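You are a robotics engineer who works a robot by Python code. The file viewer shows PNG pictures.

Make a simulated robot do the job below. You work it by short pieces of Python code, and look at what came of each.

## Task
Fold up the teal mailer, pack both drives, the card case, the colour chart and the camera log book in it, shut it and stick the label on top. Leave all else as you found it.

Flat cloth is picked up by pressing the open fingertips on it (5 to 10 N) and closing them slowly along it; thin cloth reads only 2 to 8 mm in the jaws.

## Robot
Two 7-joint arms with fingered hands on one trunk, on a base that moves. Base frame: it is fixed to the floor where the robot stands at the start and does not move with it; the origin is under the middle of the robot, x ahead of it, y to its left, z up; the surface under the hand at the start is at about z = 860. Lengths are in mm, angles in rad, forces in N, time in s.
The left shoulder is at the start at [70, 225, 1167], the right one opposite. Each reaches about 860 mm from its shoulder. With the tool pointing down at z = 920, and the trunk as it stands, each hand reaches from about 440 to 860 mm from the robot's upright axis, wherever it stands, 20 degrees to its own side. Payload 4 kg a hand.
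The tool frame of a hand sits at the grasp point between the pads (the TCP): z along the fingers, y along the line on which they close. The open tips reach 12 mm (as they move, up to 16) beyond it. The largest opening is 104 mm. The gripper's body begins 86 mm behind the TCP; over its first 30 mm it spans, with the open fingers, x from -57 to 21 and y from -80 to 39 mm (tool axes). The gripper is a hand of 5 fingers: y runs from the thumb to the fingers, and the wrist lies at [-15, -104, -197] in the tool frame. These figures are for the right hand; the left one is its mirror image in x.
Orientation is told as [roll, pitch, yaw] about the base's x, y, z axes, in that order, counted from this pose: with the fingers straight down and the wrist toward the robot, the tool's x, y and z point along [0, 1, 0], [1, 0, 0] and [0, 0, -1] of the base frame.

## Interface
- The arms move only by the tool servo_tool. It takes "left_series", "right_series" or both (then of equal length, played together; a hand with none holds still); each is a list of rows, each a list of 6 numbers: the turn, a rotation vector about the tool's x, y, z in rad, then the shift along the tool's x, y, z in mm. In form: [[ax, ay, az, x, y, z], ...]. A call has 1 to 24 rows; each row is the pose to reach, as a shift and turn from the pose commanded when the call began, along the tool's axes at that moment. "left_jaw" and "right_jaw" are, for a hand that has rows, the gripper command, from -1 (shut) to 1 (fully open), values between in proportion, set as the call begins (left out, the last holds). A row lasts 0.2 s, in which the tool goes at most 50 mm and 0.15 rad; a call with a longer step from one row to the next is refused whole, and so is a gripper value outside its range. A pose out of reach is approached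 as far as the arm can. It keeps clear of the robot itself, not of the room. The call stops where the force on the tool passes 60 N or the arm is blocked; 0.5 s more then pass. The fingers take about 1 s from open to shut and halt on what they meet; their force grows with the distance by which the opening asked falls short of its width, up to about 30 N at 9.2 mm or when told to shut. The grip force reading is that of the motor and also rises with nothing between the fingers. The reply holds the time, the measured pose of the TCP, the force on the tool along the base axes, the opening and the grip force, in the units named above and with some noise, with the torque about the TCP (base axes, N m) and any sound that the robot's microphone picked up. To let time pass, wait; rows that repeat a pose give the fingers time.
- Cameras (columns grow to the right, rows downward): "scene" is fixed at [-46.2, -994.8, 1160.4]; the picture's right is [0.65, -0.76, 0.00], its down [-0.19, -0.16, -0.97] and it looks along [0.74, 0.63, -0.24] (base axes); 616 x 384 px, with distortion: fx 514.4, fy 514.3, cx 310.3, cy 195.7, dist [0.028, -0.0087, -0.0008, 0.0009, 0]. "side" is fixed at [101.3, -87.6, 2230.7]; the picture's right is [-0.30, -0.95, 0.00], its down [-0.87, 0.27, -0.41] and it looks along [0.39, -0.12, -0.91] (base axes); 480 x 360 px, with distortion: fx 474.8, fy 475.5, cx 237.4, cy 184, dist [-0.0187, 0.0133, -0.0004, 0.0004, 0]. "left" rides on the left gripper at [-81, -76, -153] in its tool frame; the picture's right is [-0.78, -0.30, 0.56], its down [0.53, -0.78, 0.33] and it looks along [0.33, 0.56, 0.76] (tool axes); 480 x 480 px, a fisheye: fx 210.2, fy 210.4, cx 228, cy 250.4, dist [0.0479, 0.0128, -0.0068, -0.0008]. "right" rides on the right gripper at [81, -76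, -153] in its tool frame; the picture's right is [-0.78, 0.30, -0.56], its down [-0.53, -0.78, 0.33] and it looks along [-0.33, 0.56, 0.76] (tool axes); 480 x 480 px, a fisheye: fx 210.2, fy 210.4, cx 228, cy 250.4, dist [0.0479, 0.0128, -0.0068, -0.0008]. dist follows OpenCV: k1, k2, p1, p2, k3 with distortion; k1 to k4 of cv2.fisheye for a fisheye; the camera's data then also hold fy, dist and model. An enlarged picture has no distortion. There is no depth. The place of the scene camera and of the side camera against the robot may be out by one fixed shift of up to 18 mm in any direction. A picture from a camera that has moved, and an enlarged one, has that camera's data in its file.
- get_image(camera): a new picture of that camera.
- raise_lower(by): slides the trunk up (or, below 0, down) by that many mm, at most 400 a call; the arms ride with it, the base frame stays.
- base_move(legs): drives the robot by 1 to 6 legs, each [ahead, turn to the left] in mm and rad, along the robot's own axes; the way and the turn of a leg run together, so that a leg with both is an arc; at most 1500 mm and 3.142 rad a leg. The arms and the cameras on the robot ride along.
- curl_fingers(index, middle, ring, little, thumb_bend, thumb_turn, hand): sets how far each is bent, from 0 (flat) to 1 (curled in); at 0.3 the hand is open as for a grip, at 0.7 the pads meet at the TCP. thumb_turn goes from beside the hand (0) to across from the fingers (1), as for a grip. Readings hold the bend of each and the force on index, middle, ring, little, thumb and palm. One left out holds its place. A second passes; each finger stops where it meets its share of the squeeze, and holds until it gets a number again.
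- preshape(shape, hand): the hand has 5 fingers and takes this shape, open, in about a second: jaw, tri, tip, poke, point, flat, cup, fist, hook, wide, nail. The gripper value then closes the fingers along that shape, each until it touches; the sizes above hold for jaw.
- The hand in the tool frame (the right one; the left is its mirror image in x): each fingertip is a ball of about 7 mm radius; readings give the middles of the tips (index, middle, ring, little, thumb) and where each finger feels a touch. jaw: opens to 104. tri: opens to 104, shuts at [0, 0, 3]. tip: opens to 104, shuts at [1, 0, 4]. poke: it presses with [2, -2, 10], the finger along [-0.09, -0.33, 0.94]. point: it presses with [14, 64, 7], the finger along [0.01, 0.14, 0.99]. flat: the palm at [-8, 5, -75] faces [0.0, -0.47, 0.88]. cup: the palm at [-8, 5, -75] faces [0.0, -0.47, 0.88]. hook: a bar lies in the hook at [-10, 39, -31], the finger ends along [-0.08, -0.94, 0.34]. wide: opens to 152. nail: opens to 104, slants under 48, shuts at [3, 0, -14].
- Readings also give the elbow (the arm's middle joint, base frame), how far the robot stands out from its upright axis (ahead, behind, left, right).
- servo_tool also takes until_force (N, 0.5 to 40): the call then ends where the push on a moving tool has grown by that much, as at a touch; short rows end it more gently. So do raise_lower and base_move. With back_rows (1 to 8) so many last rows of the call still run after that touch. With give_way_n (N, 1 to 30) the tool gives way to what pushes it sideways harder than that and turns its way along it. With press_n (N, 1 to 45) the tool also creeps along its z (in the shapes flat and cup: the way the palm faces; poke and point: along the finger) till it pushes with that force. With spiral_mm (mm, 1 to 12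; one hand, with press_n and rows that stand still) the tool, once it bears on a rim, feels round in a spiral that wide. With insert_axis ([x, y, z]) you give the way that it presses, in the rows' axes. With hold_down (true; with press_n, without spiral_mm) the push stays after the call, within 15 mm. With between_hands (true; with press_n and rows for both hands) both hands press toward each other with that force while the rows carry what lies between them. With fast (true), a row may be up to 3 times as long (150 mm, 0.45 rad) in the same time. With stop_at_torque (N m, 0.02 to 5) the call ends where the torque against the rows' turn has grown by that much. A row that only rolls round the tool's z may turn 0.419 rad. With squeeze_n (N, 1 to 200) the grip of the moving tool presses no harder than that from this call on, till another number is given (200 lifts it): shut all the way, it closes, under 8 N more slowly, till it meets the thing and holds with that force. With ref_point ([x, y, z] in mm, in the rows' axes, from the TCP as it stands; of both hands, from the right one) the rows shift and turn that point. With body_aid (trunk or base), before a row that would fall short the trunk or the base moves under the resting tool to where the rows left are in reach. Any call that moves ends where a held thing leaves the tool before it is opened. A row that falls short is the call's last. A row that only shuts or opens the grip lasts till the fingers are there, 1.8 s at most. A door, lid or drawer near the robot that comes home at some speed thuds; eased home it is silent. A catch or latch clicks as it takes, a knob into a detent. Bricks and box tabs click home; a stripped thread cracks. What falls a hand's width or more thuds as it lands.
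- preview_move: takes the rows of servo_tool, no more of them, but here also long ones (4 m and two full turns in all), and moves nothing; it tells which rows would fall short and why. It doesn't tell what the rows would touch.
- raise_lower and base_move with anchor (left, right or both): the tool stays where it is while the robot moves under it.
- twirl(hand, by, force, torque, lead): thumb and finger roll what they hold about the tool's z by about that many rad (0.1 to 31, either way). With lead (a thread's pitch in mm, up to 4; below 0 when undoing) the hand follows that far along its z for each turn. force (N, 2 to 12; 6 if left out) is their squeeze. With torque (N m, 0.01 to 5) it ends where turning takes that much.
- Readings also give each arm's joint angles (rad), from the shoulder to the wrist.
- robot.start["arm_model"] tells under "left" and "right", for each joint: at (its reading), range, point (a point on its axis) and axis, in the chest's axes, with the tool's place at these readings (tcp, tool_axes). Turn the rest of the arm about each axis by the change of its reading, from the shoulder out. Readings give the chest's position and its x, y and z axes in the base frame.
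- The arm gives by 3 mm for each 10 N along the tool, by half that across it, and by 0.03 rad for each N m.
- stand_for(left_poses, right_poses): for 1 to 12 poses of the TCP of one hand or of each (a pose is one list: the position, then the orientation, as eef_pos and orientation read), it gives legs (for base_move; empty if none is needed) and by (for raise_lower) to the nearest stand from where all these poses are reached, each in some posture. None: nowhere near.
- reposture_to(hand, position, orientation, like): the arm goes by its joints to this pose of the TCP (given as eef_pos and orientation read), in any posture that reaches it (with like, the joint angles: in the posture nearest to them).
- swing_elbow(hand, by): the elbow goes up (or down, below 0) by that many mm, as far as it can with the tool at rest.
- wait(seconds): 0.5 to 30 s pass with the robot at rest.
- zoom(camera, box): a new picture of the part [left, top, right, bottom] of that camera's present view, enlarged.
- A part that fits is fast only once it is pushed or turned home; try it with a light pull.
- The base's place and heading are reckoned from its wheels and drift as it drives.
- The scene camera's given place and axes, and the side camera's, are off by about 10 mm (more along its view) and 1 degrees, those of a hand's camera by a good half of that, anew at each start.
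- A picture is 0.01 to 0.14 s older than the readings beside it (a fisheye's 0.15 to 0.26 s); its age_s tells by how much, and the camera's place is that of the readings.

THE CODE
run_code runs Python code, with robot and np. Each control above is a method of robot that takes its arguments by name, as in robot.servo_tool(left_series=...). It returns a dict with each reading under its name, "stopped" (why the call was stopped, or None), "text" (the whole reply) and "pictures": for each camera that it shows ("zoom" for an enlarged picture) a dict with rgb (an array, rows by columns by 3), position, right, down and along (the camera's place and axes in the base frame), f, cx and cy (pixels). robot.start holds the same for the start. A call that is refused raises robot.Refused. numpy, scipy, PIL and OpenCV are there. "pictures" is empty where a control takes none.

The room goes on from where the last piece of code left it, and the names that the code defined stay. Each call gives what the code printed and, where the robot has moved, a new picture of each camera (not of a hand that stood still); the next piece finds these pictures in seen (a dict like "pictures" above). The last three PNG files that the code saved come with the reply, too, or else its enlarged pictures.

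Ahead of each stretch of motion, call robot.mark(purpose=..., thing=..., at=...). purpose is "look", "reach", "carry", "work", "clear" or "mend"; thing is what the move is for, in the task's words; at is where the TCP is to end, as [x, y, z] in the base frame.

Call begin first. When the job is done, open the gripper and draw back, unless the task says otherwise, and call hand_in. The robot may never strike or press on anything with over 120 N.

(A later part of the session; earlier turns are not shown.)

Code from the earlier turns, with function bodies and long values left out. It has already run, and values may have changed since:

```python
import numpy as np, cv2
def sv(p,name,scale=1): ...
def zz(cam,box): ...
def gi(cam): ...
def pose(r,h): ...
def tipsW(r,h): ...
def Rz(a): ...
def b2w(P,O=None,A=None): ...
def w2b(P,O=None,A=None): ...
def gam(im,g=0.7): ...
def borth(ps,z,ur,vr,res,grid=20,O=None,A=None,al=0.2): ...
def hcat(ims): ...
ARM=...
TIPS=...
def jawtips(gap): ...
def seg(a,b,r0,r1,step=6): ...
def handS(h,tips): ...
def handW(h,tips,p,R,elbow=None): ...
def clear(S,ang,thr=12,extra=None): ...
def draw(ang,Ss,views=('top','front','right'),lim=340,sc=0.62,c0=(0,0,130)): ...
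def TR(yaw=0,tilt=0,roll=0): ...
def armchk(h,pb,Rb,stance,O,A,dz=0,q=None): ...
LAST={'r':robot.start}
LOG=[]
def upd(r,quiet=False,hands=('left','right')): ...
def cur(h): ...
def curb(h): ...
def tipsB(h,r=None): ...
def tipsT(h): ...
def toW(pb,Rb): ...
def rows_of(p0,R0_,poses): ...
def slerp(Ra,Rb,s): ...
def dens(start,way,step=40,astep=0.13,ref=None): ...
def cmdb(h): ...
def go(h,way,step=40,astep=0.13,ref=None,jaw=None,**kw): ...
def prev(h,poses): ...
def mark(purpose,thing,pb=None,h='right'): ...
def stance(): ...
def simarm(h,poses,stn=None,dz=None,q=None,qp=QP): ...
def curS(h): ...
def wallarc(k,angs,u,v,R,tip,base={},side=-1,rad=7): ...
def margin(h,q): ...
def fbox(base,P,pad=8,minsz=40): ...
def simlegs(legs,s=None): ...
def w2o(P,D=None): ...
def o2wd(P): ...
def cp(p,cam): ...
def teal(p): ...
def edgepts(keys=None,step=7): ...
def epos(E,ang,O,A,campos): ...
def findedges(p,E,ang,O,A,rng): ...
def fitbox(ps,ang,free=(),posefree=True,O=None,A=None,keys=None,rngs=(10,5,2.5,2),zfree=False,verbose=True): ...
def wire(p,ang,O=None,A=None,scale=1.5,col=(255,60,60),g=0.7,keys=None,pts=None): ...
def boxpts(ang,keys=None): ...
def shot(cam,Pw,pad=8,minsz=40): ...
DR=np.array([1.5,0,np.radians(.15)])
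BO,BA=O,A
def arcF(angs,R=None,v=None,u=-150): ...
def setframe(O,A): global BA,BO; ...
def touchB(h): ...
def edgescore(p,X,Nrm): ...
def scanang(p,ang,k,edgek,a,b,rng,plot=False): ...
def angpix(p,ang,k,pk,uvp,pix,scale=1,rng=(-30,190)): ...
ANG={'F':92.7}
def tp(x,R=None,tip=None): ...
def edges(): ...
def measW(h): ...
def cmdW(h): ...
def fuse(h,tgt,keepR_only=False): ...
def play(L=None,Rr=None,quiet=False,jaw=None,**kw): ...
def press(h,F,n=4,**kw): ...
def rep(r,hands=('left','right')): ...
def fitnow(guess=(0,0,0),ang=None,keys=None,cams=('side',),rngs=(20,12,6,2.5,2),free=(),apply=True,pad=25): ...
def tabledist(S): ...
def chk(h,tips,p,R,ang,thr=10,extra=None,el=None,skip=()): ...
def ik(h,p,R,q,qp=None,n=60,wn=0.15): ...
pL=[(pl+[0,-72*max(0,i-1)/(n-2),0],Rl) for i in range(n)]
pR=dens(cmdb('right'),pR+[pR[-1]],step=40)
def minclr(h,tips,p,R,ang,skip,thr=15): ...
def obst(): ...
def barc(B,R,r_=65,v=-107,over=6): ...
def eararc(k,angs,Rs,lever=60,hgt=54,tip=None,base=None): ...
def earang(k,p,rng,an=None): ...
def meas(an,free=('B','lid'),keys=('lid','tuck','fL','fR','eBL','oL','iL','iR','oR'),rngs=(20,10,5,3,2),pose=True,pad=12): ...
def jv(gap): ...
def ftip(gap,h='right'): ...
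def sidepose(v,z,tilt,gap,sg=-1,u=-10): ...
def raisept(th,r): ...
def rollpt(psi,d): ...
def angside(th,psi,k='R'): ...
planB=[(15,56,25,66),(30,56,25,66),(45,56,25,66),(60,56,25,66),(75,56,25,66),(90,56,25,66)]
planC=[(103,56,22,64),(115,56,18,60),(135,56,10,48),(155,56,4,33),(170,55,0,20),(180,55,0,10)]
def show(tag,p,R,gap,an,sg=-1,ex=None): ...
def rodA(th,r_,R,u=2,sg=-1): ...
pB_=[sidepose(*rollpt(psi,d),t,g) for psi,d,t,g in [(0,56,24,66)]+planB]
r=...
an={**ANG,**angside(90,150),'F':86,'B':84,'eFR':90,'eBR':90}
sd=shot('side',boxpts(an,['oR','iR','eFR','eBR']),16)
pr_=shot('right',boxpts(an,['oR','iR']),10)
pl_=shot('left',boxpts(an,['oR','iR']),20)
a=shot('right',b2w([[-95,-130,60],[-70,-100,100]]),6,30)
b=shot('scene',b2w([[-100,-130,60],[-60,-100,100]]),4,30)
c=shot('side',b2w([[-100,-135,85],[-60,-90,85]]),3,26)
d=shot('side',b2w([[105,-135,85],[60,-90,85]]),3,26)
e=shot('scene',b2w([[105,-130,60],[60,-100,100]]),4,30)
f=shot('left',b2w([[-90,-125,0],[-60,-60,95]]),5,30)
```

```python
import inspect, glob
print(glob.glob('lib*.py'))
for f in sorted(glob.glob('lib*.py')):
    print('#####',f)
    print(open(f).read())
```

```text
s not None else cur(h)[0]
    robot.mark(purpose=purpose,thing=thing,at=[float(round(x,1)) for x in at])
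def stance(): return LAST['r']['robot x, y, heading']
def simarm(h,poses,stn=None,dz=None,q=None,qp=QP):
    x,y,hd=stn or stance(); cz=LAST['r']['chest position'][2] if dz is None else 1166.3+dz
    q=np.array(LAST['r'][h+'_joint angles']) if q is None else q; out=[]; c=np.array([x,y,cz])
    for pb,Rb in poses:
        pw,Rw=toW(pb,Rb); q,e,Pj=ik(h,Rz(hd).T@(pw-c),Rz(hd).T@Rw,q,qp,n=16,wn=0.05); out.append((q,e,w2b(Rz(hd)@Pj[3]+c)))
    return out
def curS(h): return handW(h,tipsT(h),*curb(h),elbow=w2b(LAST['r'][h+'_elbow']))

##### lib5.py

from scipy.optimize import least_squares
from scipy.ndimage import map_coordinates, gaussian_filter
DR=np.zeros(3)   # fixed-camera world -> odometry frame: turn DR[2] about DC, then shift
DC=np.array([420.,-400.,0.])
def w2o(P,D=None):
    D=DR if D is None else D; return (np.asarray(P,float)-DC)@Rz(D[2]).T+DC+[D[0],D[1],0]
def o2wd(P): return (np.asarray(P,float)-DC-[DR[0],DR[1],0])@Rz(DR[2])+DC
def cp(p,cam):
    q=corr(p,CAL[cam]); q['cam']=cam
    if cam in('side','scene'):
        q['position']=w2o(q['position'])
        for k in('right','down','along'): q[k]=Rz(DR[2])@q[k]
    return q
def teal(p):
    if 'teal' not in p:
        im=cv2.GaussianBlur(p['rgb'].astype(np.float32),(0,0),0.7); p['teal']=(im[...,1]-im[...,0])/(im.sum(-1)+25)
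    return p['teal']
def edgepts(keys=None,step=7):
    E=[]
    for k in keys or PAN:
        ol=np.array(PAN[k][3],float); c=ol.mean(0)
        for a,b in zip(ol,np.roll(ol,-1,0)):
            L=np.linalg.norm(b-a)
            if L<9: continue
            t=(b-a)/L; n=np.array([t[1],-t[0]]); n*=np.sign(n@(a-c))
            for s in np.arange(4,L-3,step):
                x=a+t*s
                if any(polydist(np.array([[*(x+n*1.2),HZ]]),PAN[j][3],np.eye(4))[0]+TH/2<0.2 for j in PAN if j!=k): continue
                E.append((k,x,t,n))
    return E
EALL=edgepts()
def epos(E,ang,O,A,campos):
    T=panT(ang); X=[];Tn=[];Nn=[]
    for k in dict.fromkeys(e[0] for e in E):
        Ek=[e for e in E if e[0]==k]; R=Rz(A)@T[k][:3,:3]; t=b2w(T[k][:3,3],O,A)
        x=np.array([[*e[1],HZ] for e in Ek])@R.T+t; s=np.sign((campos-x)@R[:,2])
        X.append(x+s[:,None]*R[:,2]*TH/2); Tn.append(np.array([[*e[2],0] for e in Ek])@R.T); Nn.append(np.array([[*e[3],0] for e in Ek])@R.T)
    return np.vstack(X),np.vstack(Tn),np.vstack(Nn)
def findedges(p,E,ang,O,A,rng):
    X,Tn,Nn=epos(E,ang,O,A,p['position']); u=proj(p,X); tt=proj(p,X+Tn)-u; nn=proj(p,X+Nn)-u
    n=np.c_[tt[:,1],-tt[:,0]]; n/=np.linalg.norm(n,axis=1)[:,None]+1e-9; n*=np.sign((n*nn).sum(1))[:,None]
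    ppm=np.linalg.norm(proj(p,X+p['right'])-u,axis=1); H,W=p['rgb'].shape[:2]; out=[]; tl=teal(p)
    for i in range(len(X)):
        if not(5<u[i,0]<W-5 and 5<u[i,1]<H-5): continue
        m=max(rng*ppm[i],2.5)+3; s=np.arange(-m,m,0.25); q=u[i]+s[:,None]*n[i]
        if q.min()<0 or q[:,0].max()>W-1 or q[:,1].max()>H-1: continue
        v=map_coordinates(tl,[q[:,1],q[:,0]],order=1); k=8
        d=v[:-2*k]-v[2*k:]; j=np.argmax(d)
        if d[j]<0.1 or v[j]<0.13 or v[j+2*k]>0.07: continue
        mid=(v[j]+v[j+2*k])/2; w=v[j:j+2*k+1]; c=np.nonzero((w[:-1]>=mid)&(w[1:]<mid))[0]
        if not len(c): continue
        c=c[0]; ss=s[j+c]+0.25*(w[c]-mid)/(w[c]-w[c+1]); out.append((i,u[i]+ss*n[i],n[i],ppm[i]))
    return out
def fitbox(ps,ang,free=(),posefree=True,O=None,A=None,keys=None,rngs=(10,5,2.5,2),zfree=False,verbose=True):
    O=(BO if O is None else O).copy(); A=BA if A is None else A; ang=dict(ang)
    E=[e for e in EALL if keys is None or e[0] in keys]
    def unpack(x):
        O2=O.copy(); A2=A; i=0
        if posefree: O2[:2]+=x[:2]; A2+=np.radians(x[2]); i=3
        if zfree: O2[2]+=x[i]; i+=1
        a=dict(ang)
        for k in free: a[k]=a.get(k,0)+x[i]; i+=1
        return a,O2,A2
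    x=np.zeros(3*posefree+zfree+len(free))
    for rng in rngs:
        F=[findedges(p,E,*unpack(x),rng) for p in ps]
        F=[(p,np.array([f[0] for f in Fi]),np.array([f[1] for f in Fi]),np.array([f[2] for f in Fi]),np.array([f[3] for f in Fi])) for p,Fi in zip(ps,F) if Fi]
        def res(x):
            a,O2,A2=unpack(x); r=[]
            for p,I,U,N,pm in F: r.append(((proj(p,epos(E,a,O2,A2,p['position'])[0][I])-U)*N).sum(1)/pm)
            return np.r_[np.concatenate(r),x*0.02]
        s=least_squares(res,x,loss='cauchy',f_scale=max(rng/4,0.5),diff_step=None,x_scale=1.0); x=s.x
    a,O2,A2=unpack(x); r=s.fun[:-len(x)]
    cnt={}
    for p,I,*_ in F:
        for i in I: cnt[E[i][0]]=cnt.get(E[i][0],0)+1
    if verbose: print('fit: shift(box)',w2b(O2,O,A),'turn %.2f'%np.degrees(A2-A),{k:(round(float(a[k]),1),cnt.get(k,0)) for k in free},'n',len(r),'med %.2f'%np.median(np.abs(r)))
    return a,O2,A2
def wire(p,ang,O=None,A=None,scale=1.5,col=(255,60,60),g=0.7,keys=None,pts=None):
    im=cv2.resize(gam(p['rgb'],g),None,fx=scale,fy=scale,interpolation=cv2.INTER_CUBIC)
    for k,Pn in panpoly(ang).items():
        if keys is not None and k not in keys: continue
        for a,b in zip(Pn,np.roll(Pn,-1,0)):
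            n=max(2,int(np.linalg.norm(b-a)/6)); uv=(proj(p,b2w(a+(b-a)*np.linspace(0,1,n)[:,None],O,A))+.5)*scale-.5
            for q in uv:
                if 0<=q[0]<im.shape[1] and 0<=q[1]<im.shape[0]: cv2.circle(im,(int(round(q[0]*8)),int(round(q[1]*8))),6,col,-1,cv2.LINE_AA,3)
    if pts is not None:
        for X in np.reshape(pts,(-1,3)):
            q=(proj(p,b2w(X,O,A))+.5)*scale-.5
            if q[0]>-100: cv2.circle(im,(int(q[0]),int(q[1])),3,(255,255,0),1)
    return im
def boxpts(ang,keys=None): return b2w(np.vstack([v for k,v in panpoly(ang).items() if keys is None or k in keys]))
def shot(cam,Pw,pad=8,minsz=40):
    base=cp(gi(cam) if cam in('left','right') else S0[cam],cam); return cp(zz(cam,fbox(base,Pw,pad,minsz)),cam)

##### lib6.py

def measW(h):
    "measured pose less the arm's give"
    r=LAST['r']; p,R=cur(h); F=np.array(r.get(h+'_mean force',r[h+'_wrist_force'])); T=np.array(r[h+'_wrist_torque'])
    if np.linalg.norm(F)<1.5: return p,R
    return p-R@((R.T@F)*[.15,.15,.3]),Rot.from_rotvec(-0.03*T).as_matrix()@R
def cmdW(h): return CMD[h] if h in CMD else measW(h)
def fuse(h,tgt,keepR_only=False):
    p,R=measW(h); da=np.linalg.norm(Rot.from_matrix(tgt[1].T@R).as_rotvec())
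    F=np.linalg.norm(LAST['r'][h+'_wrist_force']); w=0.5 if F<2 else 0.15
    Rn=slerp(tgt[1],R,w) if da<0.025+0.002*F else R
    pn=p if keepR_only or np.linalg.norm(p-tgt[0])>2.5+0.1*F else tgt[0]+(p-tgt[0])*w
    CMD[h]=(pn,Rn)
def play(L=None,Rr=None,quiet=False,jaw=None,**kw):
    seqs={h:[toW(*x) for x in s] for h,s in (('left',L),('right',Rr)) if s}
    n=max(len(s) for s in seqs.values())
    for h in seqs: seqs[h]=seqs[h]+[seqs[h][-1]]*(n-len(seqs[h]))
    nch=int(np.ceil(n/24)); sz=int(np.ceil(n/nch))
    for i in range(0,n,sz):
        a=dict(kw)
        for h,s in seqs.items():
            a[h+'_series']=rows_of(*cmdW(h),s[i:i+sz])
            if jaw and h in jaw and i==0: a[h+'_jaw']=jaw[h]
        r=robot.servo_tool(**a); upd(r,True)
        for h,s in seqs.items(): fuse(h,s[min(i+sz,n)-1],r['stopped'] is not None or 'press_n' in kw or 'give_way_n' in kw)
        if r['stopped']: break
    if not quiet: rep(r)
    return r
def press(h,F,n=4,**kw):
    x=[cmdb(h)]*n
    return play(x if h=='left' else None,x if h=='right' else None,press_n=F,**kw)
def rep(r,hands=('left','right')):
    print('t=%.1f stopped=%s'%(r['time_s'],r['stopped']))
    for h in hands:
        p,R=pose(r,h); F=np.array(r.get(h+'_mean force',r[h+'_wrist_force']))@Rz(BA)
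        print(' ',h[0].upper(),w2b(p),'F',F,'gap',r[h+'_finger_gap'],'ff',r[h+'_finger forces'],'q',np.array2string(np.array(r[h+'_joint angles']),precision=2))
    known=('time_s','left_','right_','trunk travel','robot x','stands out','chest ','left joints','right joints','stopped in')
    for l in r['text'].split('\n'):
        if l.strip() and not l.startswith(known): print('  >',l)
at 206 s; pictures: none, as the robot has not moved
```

```python
print(LAST['r']['text'])
print(BO,np.degrees(BA),DR)
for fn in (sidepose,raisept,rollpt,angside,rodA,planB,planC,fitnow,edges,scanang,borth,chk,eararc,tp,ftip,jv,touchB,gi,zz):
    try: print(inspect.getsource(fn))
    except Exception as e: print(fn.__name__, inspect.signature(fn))
pL=cp(gi('left'),'left'); pR=cp(gi('right'),'right'); pS=cp(gi('side'),'side'); pC=cp(gi('scene'),'scene')
sv(hcat([cv2.resize(gam(pL['rgb'],0.7),None,fx=1.6,fy=1.6),cv2.resize(gam(pR['rgb'],0.7),None,fx=1.6,fy=1.6)]),'a.png')
sv(hcat([cv2.resize(gam(pS['rgb'],0.8),None,fx=1.6,fy=1.6),cv2.resize(gam(pC['rgb'],0.8),None,fx=1.5,fy=1.5)]),'b.png')
```

```text
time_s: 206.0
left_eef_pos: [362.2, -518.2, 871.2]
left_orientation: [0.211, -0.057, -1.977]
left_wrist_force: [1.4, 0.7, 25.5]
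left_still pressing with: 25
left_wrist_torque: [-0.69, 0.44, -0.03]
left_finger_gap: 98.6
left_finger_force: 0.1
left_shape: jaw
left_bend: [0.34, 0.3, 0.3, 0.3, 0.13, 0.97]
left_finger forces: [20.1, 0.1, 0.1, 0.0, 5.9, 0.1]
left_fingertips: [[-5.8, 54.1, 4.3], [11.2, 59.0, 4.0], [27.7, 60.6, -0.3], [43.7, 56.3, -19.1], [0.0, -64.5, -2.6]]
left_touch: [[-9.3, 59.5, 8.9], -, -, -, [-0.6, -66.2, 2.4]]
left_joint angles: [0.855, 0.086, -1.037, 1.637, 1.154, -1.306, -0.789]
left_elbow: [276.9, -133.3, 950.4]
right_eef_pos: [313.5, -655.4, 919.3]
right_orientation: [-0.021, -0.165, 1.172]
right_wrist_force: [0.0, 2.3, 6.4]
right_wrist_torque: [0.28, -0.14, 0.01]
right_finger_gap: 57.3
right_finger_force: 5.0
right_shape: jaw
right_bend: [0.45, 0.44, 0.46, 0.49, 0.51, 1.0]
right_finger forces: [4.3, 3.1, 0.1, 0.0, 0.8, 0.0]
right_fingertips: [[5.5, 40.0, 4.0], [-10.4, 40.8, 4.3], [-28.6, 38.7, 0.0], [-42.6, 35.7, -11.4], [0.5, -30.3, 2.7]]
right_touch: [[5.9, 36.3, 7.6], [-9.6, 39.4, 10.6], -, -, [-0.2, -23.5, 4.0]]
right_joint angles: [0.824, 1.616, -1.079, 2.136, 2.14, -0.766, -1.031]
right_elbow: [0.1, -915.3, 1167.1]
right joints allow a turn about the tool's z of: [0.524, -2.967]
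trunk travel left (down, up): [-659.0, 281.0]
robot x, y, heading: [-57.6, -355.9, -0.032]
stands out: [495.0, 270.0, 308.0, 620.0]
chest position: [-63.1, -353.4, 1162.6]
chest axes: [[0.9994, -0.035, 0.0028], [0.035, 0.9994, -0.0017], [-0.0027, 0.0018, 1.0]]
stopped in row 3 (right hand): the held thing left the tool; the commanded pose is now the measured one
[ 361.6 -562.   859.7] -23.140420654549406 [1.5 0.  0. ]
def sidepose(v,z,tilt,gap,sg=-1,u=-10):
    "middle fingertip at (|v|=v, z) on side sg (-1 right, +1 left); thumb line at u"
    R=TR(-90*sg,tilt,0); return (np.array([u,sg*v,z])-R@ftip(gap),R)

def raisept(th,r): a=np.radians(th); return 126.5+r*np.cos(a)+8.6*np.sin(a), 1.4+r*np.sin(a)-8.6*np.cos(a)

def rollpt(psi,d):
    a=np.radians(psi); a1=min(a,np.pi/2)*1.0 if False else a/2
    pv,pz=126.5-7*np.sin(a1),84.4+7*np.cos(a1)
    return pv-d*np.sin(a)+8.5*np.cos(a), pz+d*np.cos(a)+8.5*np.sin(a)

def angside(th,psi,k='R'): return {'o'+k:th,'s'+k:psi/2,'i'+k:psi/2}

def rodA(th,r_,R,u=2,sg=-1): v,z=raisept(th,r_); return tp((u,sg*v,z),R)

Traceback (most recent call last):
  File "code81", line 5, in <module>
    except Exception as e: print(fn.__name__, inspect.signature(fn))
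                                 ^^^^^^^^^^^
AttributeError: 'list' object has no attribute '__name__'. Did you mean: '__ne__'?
at 206 s; pictures: none, as the robot has not moved
```

```python
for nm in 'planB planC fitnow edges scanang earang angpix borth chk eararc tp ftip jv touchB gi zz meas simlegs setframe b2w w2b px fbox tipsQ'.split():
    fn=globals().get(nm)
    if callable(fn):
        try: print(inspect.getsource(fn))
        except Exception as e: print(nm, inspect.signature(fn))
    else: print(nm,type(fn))
pL=cp(gi('left'),'left'); pR=cp(gi('right'),'right'); pS=cp(gi('side'),'side'); pC=cp(gi('scene'),'scene')
sv(hcat([cv2.resize(gam(pL['rgb'],0.7),None,fx=1.6,fy=1.6),cv2.resize(gam(pR['rgb'],0.7),None,fx=1.6,fy=1.6)]),'a.png')
sv(hcat([cv2.resize(gam(pS['rgb'],0.8),None,fx=1.6,fy=1.6),cv2.resize(gam(pC['rgb'],0.8),None,fx=1.5,fy=1.5)]),'b.png')
```

```text
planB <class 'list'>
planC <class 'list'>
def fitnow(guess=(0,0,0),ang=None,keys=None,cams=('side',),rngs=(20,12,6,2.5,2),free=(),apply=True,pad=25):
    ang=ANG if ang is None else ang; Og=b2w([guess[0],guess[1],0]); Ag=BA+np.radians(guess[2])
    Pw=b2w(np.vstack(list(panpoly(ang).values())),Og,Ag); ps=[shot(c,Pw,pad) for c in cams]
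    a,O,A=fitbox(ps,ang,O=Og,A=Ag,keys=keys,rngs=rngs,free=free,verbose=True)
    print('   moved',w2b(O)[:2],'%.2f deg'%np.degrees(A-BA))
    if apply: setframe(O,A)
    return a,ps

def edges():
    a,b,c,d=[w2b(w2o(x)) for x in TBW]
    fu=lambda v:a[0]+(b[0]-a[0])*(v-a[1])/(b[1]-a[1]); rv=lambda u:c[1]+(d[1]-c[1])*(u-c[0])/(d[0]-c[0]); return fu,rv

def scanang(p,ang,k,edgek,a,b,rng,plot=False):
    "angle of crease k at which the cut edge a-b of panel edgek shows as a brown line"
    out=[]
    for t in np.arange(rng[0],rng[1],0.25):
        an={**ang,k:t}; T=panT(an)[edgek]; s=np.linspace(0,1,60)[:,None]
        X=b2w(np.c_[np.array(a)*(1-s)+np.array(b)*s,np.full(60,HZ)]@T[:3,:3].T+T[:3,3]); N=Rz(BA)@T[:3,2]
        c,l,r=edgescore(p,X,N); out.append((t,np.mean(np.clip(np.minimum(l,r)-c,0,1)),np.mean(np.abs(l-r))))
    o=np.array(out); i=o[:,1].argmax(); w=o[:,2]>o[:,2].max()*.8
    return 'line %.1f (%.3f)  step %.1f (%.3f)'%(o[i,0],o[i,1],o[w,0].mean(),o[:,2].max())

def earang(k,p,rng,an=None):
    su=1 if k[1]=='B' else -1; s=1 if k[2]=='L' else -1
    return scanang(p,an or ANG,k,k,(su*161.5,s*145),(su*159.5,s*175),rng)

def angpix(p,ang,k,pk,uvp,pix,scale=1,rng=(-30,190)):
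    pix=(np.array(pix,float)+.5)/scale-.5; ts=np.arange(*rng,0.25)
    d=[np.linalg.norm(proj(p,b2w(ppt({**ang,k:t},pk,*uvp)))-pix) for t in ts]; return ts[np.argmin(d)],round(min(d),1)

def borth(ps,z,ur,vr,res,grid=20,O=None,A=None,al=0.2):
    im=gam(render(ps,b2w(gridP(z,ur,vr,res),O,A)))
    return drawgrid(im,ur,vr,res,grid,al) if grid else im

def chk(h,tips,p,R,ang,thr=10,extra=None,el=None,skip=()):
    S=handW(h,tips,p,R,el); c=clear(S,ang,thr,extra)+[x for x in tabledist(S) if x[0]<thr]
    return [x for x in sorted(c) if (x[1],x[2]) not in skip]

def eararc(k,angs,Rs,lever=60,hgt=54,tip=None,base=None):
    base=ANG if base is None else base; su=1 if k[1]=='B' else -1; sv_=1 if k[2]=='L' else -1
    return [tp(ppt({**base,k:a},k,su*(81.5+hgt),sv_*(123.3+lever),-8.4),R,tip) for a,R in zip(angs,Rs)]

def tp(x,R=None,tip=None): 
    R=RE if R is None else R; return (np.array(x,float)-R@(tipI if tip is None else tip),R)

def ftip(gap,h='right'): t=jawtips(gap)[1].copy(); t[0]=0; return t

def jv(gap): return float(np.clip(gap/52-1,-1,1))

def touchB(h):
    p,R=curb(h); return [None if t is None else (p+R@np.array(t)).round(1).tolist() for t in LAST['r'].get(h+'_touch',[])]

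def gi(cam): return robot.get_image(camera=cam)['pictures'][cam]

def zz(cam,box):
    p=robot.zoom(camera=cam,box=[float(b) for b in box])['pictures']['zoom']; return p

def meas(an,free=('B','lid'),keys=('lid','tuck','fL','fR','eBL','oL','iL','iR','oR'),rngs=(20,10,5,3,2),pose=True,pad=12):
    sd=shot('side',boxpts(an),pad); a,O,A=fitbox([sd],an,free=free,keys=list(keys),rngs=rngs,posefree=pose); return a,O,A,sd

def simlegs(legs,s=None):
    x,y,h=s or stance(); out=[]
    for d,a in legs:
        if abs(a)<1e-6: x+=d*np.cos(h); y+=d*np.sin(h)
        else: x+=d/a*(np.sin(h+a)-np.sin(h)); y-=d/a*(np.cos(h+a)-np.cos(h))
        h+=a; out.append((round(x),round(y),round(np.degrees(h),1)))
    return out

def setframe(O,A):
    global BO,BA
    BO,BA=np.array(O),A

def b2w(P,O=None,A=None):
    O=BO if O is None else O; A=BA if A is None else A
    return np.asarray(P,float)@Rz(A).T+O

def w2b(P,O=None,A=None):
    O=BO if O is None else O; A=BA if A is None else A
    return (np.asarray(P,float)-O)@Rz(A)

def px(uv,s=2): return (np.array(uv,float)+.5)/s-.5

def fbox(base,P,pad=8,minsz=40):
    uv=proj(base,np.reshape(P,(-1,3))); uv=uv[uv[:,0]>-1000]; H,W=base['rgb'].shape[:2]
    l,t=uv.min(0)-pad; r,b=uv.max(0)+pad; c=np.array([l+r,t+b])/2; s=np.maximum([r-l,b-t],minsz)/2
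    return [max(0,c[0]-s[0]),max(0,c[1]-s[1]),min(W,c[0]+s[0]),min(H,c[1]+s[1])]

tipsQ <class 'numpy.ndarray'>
at 206 s; pictures: a.png, b.png
```

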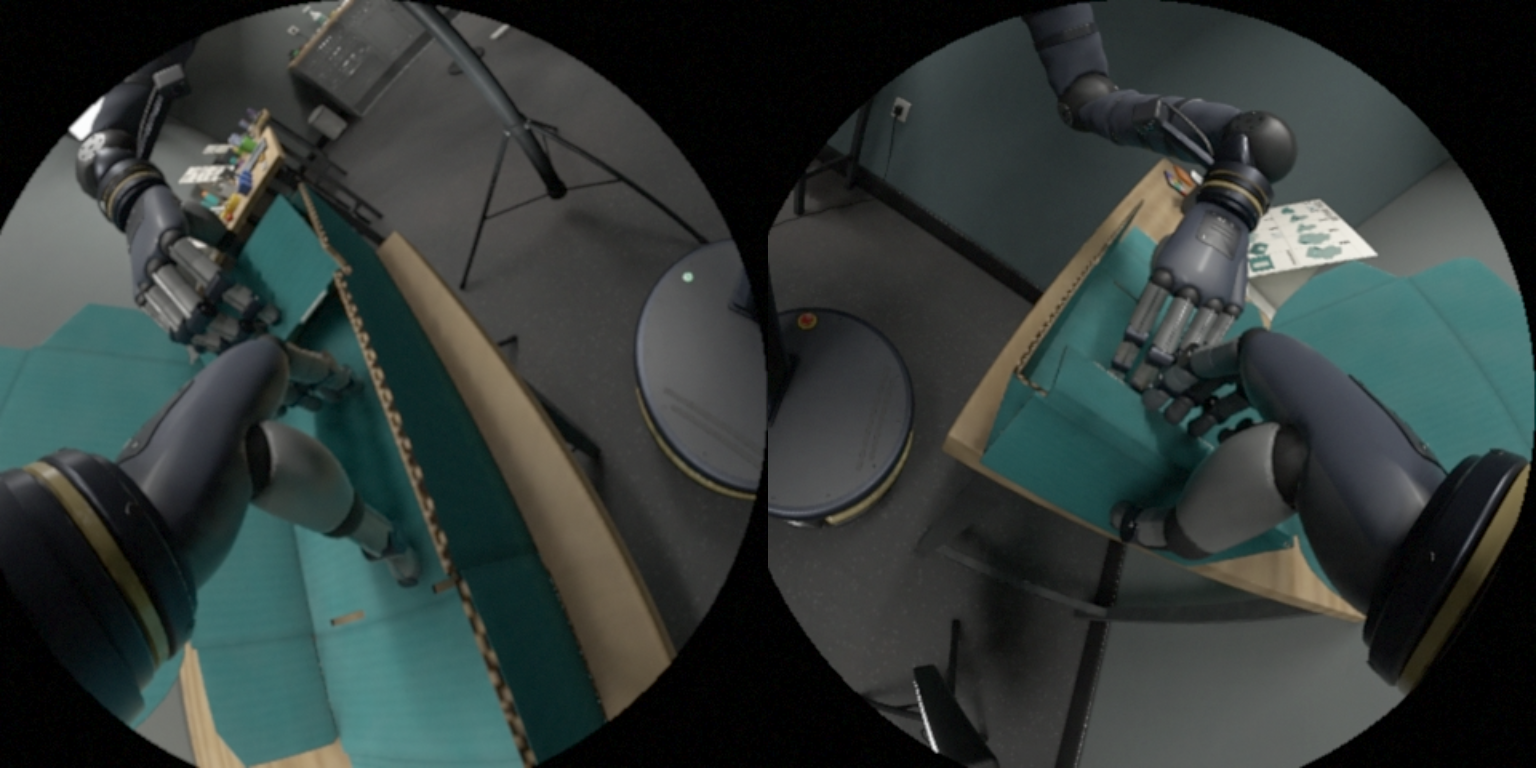

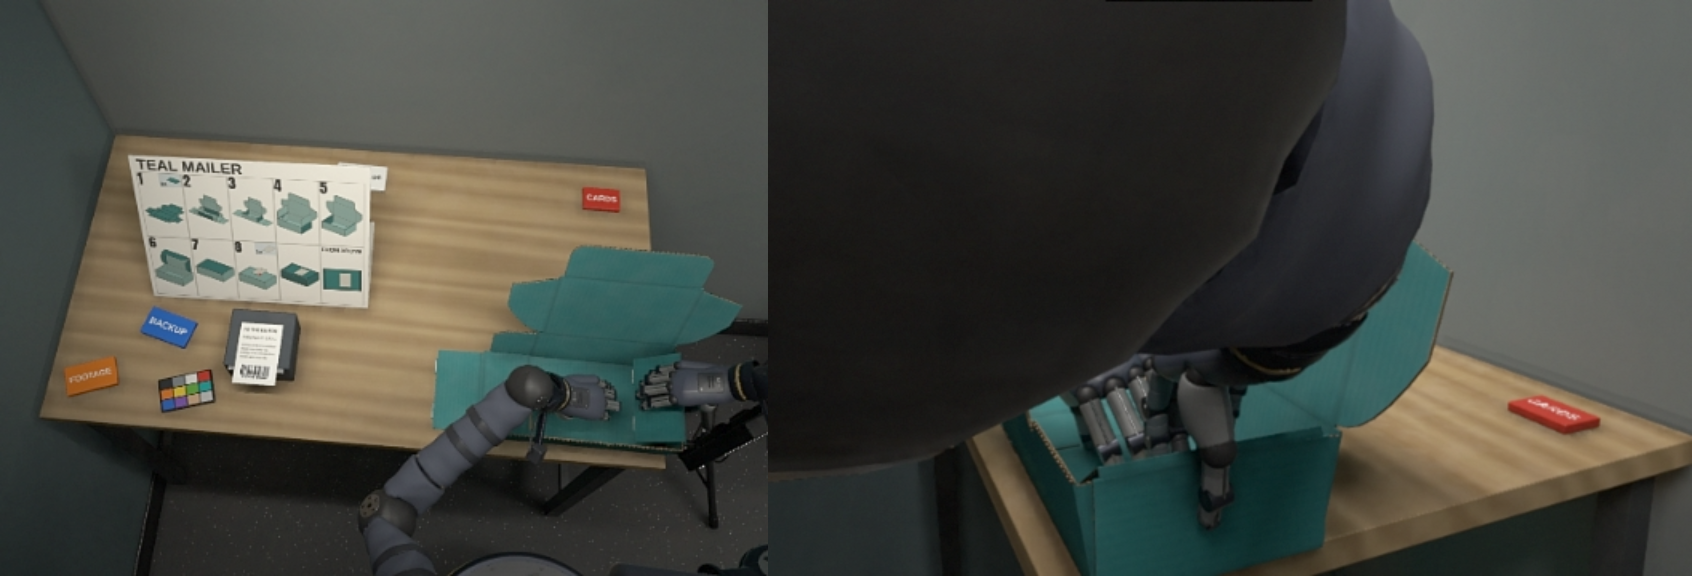

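```python
print(planB); print(planC)
Pc=b2w(np.array([[-95,-140,60],[-95,-60,60],[-40,-140,100],[-40,-60,100],[-95,-140,100]]))
zR=shot('right',Pc,10); zL=shot('left',Pc,10); zC=shot('scene',b2w(np.array([[-100,-140,0],[100,-140,0],[-100,-60,110],[100,-140,110]])),6)
zS=shot('side',b2w(np.array([[-110,-150,0],[110,-150,0],[-110,-30,110],[110,-30,110]])),6)
for z in (zR,zL,zC,zS): print(z['rgb'].shape)
sv(hcat([cv2.resize(gam(zR['rgb'],0.55),None,fx=1.6,fy=1.6),cv2.resize(gam(zL['rgb'],0.5),None,fx=1.6,fy=1.6)]),'a.png')
sv(hcat([cv2.resize(gam(zC['rgb'],0.55),None,fx=1.5,fy=1.5),cv2.resize(gam(zS['rgb'],0.6),None,fx=1.8,fy=1.8)]),'b.png')
```

```text
[(15, 56, 25, 66), (30, 56, 25, 66), (45, 56, 25, 66), (60, 56, 25, 66), (75, 56, 25, 66), (90, 56, 25, 66)]
[(103, 56, 22, 64), (115, 56, 18, 60), (135, 56, 10, 48), (155, 56, 4, 33), (170, 55, 0, 20), (180, 55, 0, 10)]
(480, 480, 3)
(480, 480, 3)
(385, 616, 3)
(358, 480, 3)
at 206 s; pictures: a.png, b.png
```

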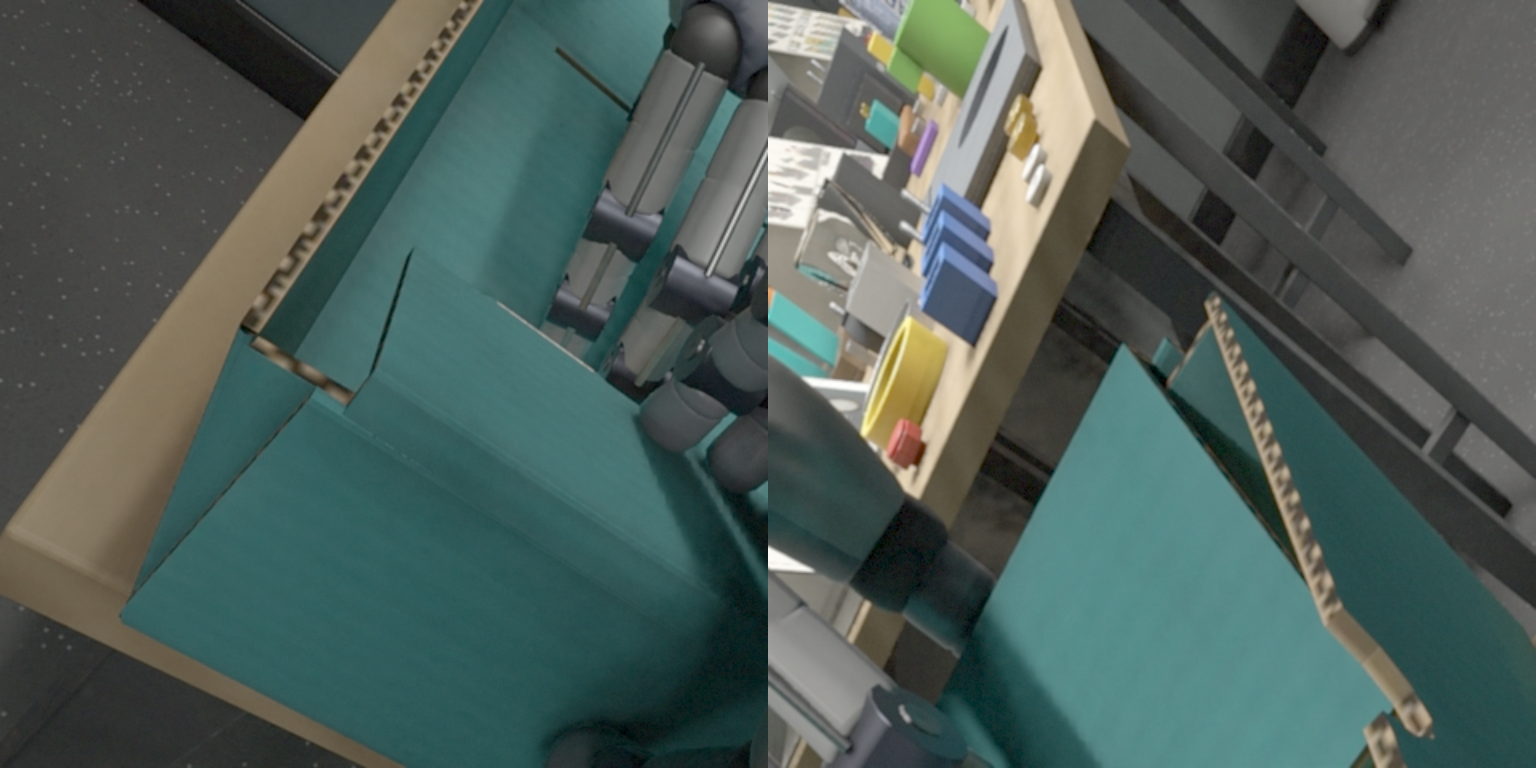

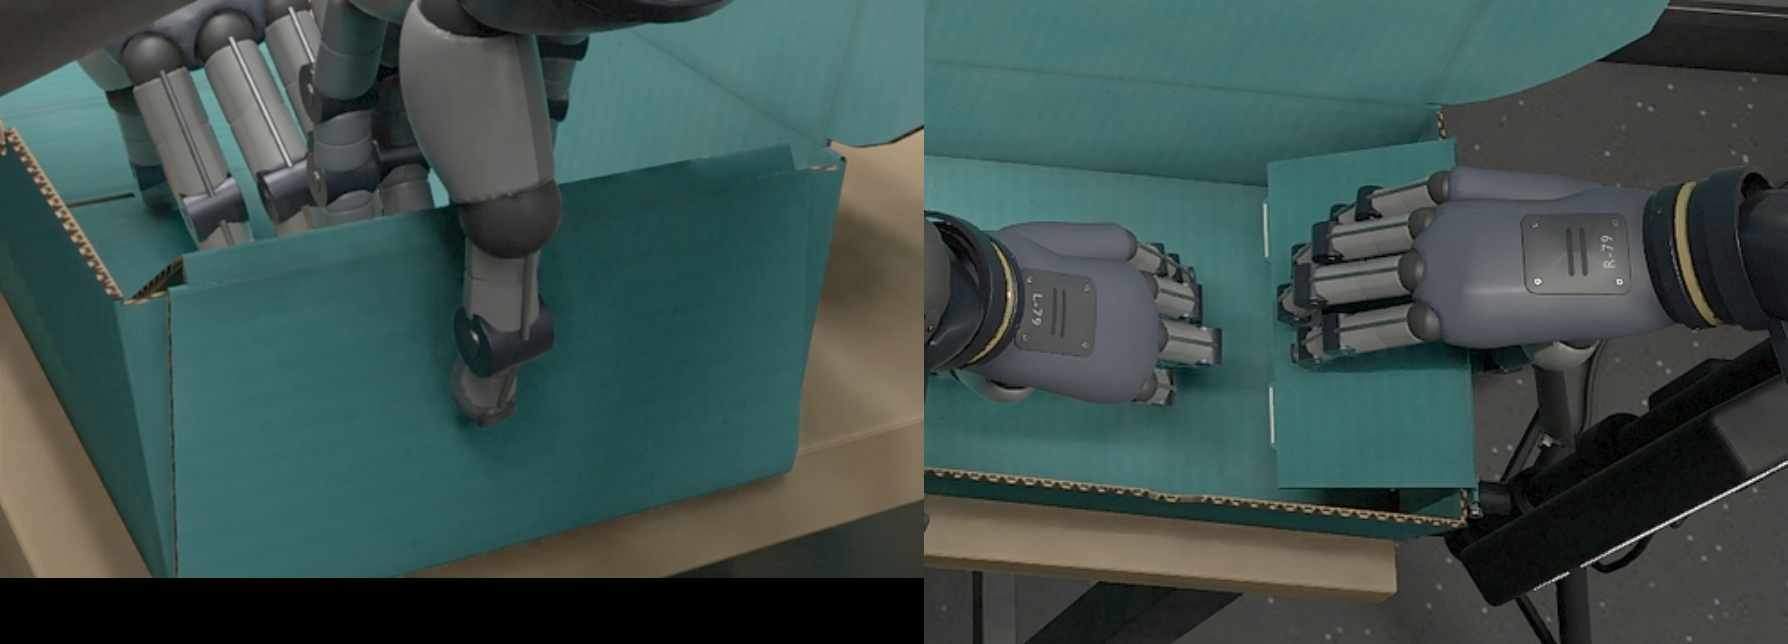

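```python
for r in LOG[-9:]:
    p,R=pose(r,'right'); F=np.array(r.get('right_mean force',r['right_wrist_force']))@Rz(BA)
    print('%.1f'%r['time_s'],w2b(p).round(1),F.round(1),r['right_finger forces'],r['right_finger_gap'],w2b(tipsW(r,'right'))[[0,1,4]].round(1).tolist(),r['stopped'])
P1=b2w(np.array([[-100,-132,75],[-70,-112,100],[-100,-112,75],[-70,-132,100]]))
P2=b2w(np.array([[100,-132,75],[70,-112,100],[100,-112,75],[70,-132,100]]))
zR1=shot('right',P1,4,30); zC1=shot('scene',P1,4,30); zC2=shot('scene',P2,4,30); zL1=shot('left',P1,4,30); zS1=shot('side',P1,4,40); zS2=shot('side',P2,4,40)
f=lambda z,g=0.55: cv2.resize(gam(z['rgb'],g),None,fx=1.3,fy=1.3,interpolation=cv2.INTER_CUBIC)
sv(hcat([f(zR1),f(zL1,0.45)]),'a.png'); sv(hcat([f(zC1),f(zC2)]),'b.png'); sv(hcat([f(zS1),f(zS2)]),'c.png')
print([z['rgb'].shape for z in (zR1,zL1,zC1,zC2,zS1,zS2)])
print([w2b(z['position']).round() for z in (zR1,zL1,zC1,zS1)])
```

```text
189.2 [ -29.3 -197.8   33.3] [ 0.5 -0.3  0. ] [0.7, 0.0, 0.1, 0.0, 0.0, 0.1] 151.6 [[-32.0, -92.5, 63.1], [-19.5, -203.1, 91.6], [-41.0, -257.0, 33.8]] None
191.6 [  -6.3 -262.5   36.6] [-0.2  0.3 -0.5] [0.0, 0.0, 0.0, 0.1, 0.0, 0.1] 143.7 [[-10.5, -165.4, 58.5], [3.8, -267.6, 94.9], [-15.7, -322.2, 37.0]] None
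194.1 [  10.3 -384.3  -55.7] [-0.8  0.1  0.4] [0.0, 0.0, 0.0, 0.1, 0.1, 0.0] 143.7 [[3.4, -288.2, -30.4], [20.3, -391.2, 2.4], [2.5, -444.2, -57.5]] None
196.9 [  11.1 -249.2   93.4] [ 0.4 -1.7 -0.3] [0.6, 0.1, 0.0, 0.2, 0.1, 0.0] 151.0 [[3.3, -160.3, 153.5], [20.5, -271.8, 147.5], [4.0, -306.3, 75.1]] None
199.3 [ -10.5 -193.9  133.9] [-0.1 -0.8  0.4] [0.1, 0.5, 0.0, 0.0, 0.0, 0.1] 68.4 [[-16.9, -156.5, 144.9], [-0.2, -154.0, 145.8], [-10.4, -230.5, 116.4]] None
202.5 [ -10.9 -103.    85.8] [-0.7 -0.6  2.5] [0.1, 3.0, 0.0, 0.1, 0.0, 0.0] 67.6 [[-17.4, -65.5, 99.2], [-0.5, -64.0, 100.1], [-11.0, -138.5, 66.1]] None
203.8 [ -11.5 -101.7   66.8] [-0.2 -0.3  4.5] [0.7, 3.2, 0.0, 0.0, 0.0, 0.1] 64.9 [[-18.0, -63.2, 76.3], [-1.5, -62.3, 75.4], [-11.7, -139.2, 51.4]] None
204.7 [ -10.8 -102.4   61. ] [-1.2  2.9 14.3] [5.3, 5.6, 3.4, 0.0, 0.5, 0.0] 58.6 [[-16.5, -61.1, 65.4], [0.5, -60.8, 66.2], [-10.2, -132.1, 52.5]] None
206.0 [  -7.5 -104.8   59.6] [-0.9  2.1  6.4] [4.3, 3.1, 0.1, 0.0, 0.8, 0.0] 57.3 [[-13.1, -64.7, 62.1], [2.8, -63.8, 62.3], [-7.8, -134.3, 52.0]] stopped in row 3 (right hand): the held thing left the tool; the commanded pose is now the measured one
[(480, 480, 3), (480, 480, 3), (385, 616, 3), (385, 616, 3), (358, 480, 3), (358, 480, 3)]
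[array([ -92., -202.,  186.]), array([-127.,  126.,  144.]), array([-199., -548.,  291.]), array([-421.,  339., 1360.])]
at 206 s; pictures: a.png, b.png, c.png
```

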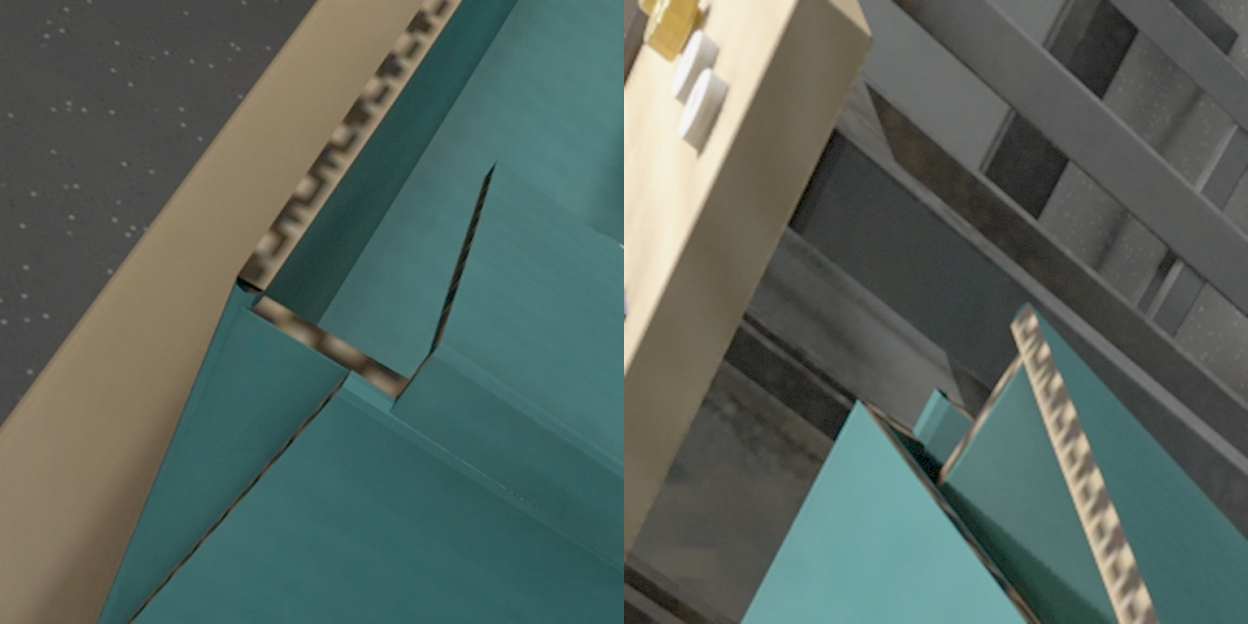

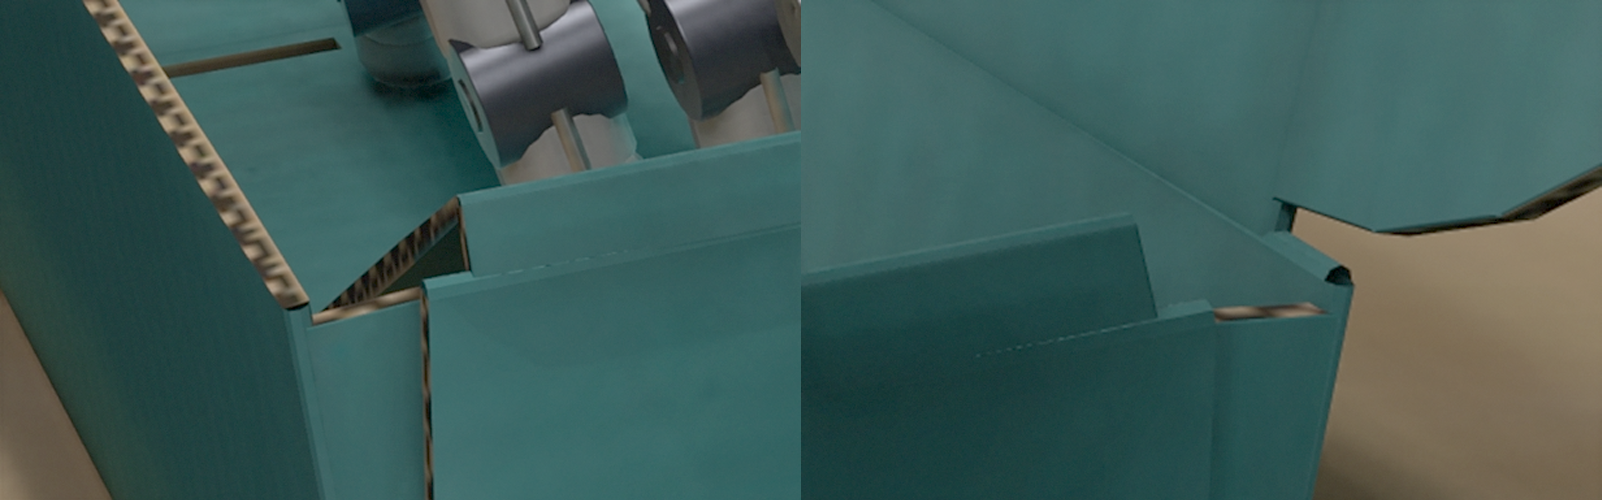

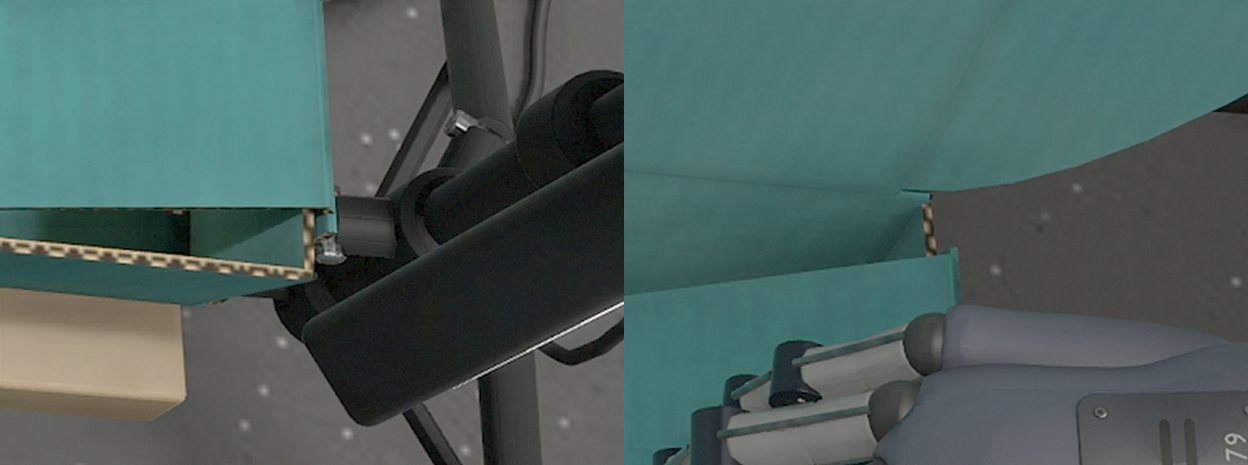

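```python
ANG.update(oR=90,sR=20,iR=97,eFR=90,eBR=90)
print(ANG)
print('ranges',ARM['left']['rng'].round(2).tolist())
WIDE=np.array([[6,85,-14],[-11,86,-12],[-28,85,-16],[-45,75,-32],[0,-84,-15.]])
RS=curS('right'); ex={'R':np.vstack(list(RS.values()))}
for roll in (0,-15,-30):
    Rh=TR(16,0,roll)
    way=[(np.array([-16,52,60.]),TR(-82,1,10)),(np.array([-22,100,125.]),TR(-50,0,0)),(np.array([-24,196,112.]),Rh)]
    ps=dens(cmdb('left'),way,40,0.13); sm=simarm('left',ps)
    print('roll',roll,len(ps))
    for (p,R),(q,e,el) in list(zip(ps,sm))[::2]+[(ps[-1],sm[-1])]:
        print(p.round(),q.round(2),round(e,1),el.round(),chk('left',TIPS['jaw'],p,R,ANG,12,ex,el)[:3])
    print(prev('left',ps))
```

```text
{'F': 80, 'eBR': 90, 'B': 77.7, 'lid': -5, 'oR': 90, 'tuck': 0, 'eFR': 90, 'sR': 20, 'iR': 97}
ranges [[-1.15, 2.97], [-0.4, 2.57], [-2.57, 2.57], [0.03, 2.51], [-2.86, 2.86], [-2.01, 2.01], [-3.0, 3.0]]
roll 0 16
[-16.  46.  32.] [ 0.9  0.1 -1.1  1.7  1.1 -1.3 -0.6] 0.0 [-237.  369.  112.] []
[-17.  62.  73.] [ 1.   0.1 -1.1  1.8  1.1 -1.4 -0.4] 0.0 [-227.  388.  137.] []
[-20.  81.  99.] [ 1.1  0.2 -1.   1.8  1.1 -1.4 -0.1] 0.0 [-226.  406.  155.] []
[-22. 100. 125.] [ 1.1  0.2 -1.   1.9  1.1 -1.4  0.2] 0.0 [-224.  421.  175.] []
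[-22. 121. 122.] [ 1.1  0.3 -1.1  2.   1.  -1.5  0.5] 0.0 [-233.  437.  179.] []
[-23. 143. 119.] [ 1.2  0.3 -1.1  2.   0.9 -1.6  0.7] 0.0 [-238.  446.  183.] []
[-23. 164. 116.] [ 1.2  0.3 -1.1  2.1  0.8 -1.7  1. ] 0.0 [-239.  451.  190.] []
[-24. 185. 113.] [ 1.2  0.3 -1.2  2.1  0.7 -1.8  1.2] 0.0 [-236.  456.  203.] []
[-24. 196. 112.] [ 1.3  0.3 -1.2  2.1  0.7 -1.8  1.4] 0.0 [-234.  457.  212.] []
every row is in reach
left fingertips at the last pose, as now bent (base frame): [[471.0, -382.0, 958.0], [478.0, -366.0, 958.0], [481.0, -349.0, 962.0], [480.0, -334.0, 981.0], [353.0, -362.0, 964.0]]
roll -15 17
[-16.  46.  32.] [ 0.9  0.1 -1.1  1.7  1.1 -1.3 -0.6] 0.0 [-237.  369.  112.] []
[-17.  62.  73.] [ 1.   0.1 -1.1  1.8  1.1 -1.4 -0.4] 0.0 [-227.  388.  137.] []
[-20.  81.  99.] [ 1.1  0.2 -1.   1.8  1.1 -1.4 -0.1] 0.0 [-226.  406.  155.] []
[-22. 100. 125.] [ 1.1  0.2 -1.   1.9  1.1 -1.4  0.2] 0.0 [-224.  421.  175.] []
[-22. 119. 122.] [ 1.1  0.3 -1.   1.9  1.  -1.4  0.4] 0.0 [-238.  440.  172.] []
[-23. 138. 120.] [ 1.1  0.3 -1.   2.   0.9 -1.5  0.7] 0.0 [-251.  453.  169.] []
[-23. 158. 117.] [ 1.1  0.4 -1.   2.1  0.8 -1.5  0.9] 0.0 [-262.  464.  166.] []
[-24. 177. 115.] [ 1.1  0.4 -1.1  2.1  0.8 -1.6  1.1] 0.0 [-270.  472.  166.] []
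[-24. 196. 112.] [ 1.1  0.5 -1.1  2.1  0.7 -1.6  1.4] 0.0 [-275.  479.  169.] []
[-24. 196. 112.] [ 1.1  0.5 -1.1  2.1  0.7 -1.6  1.4] 0.0 [-275.  479.  169.] []
every row is in reach
left fingertips at the last pose, as now bent (base frame): [[470.0, -383.0, 960.0], [477.0, -367.0, 955.0], [480.0, -350.0, 955.0], [480.0, -330.0, 969.0], [353.0, -361.0, 964.0]]
roll -30 17
[-16.  46.  32.] [ 0.9  0.1 -1.1  1.7  1.1 -1.3 -0.6] 0.0 [-237.  369.  112.] []
[-17.  62.  73.] [ 1.   0.1 -1.1  1.8  1.1 -1.4 -0.4] 0.0 [-227.  388.  137.] []
[-20.  81.  99.] [ 1.1  0.2 -1.   1.8  1.1 -1.4 -0.1] 0.0 [-226.  406.  155.] []
[-22. 100. 125.] [ 1.1  0.2 -1.   1.9  1.1 -1.4  0.2] 0.0 [-224.  421.  175.] []
[-22. 119. 122.] [ 1.1  0.3 -1.   1.9  1.1 -1.4  0.4] 0.0 [-245.  443.  166.] []
[-23. 138. 120.] [ 1.   0.4 -1.   2.   1.  -1.4  0.6] 0.0 [-266.  461.  155.] []
[-23. 158. 117.] [ 1.   0.5 -1.   2.1  0.9 -1.4  0.9] 0.0 [-287.  475.  147.] []
[-24. 177. 115.] [ 0.9  0.5 -0.9  2.1  0.8 -1.4  1.1] 0.0 [-306.  486.  140.] []
[-24. 196. 112.] [ 0.9  0.6 -0.9  2.2  0.7 -1.4  1.4] 0.0 [-323.  495.  135.] []
[-24. 196. 112.] [ 0.9  0.6 -0.9  2.2  0.7 -1.4  1.4] 0.0 [-323.  495.  135.] []
every row is in reach
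left fingertips at the last pose, as now bent (base frame): [[470.0, -383.0, 961.0], [477.0, -369.0, 953.0], [480.0, -353.0, 948.0], [480.0, -330.0, 957.0], [353.0, -361.0, 964.0]]
at 206 s; pictures: scene, side
```

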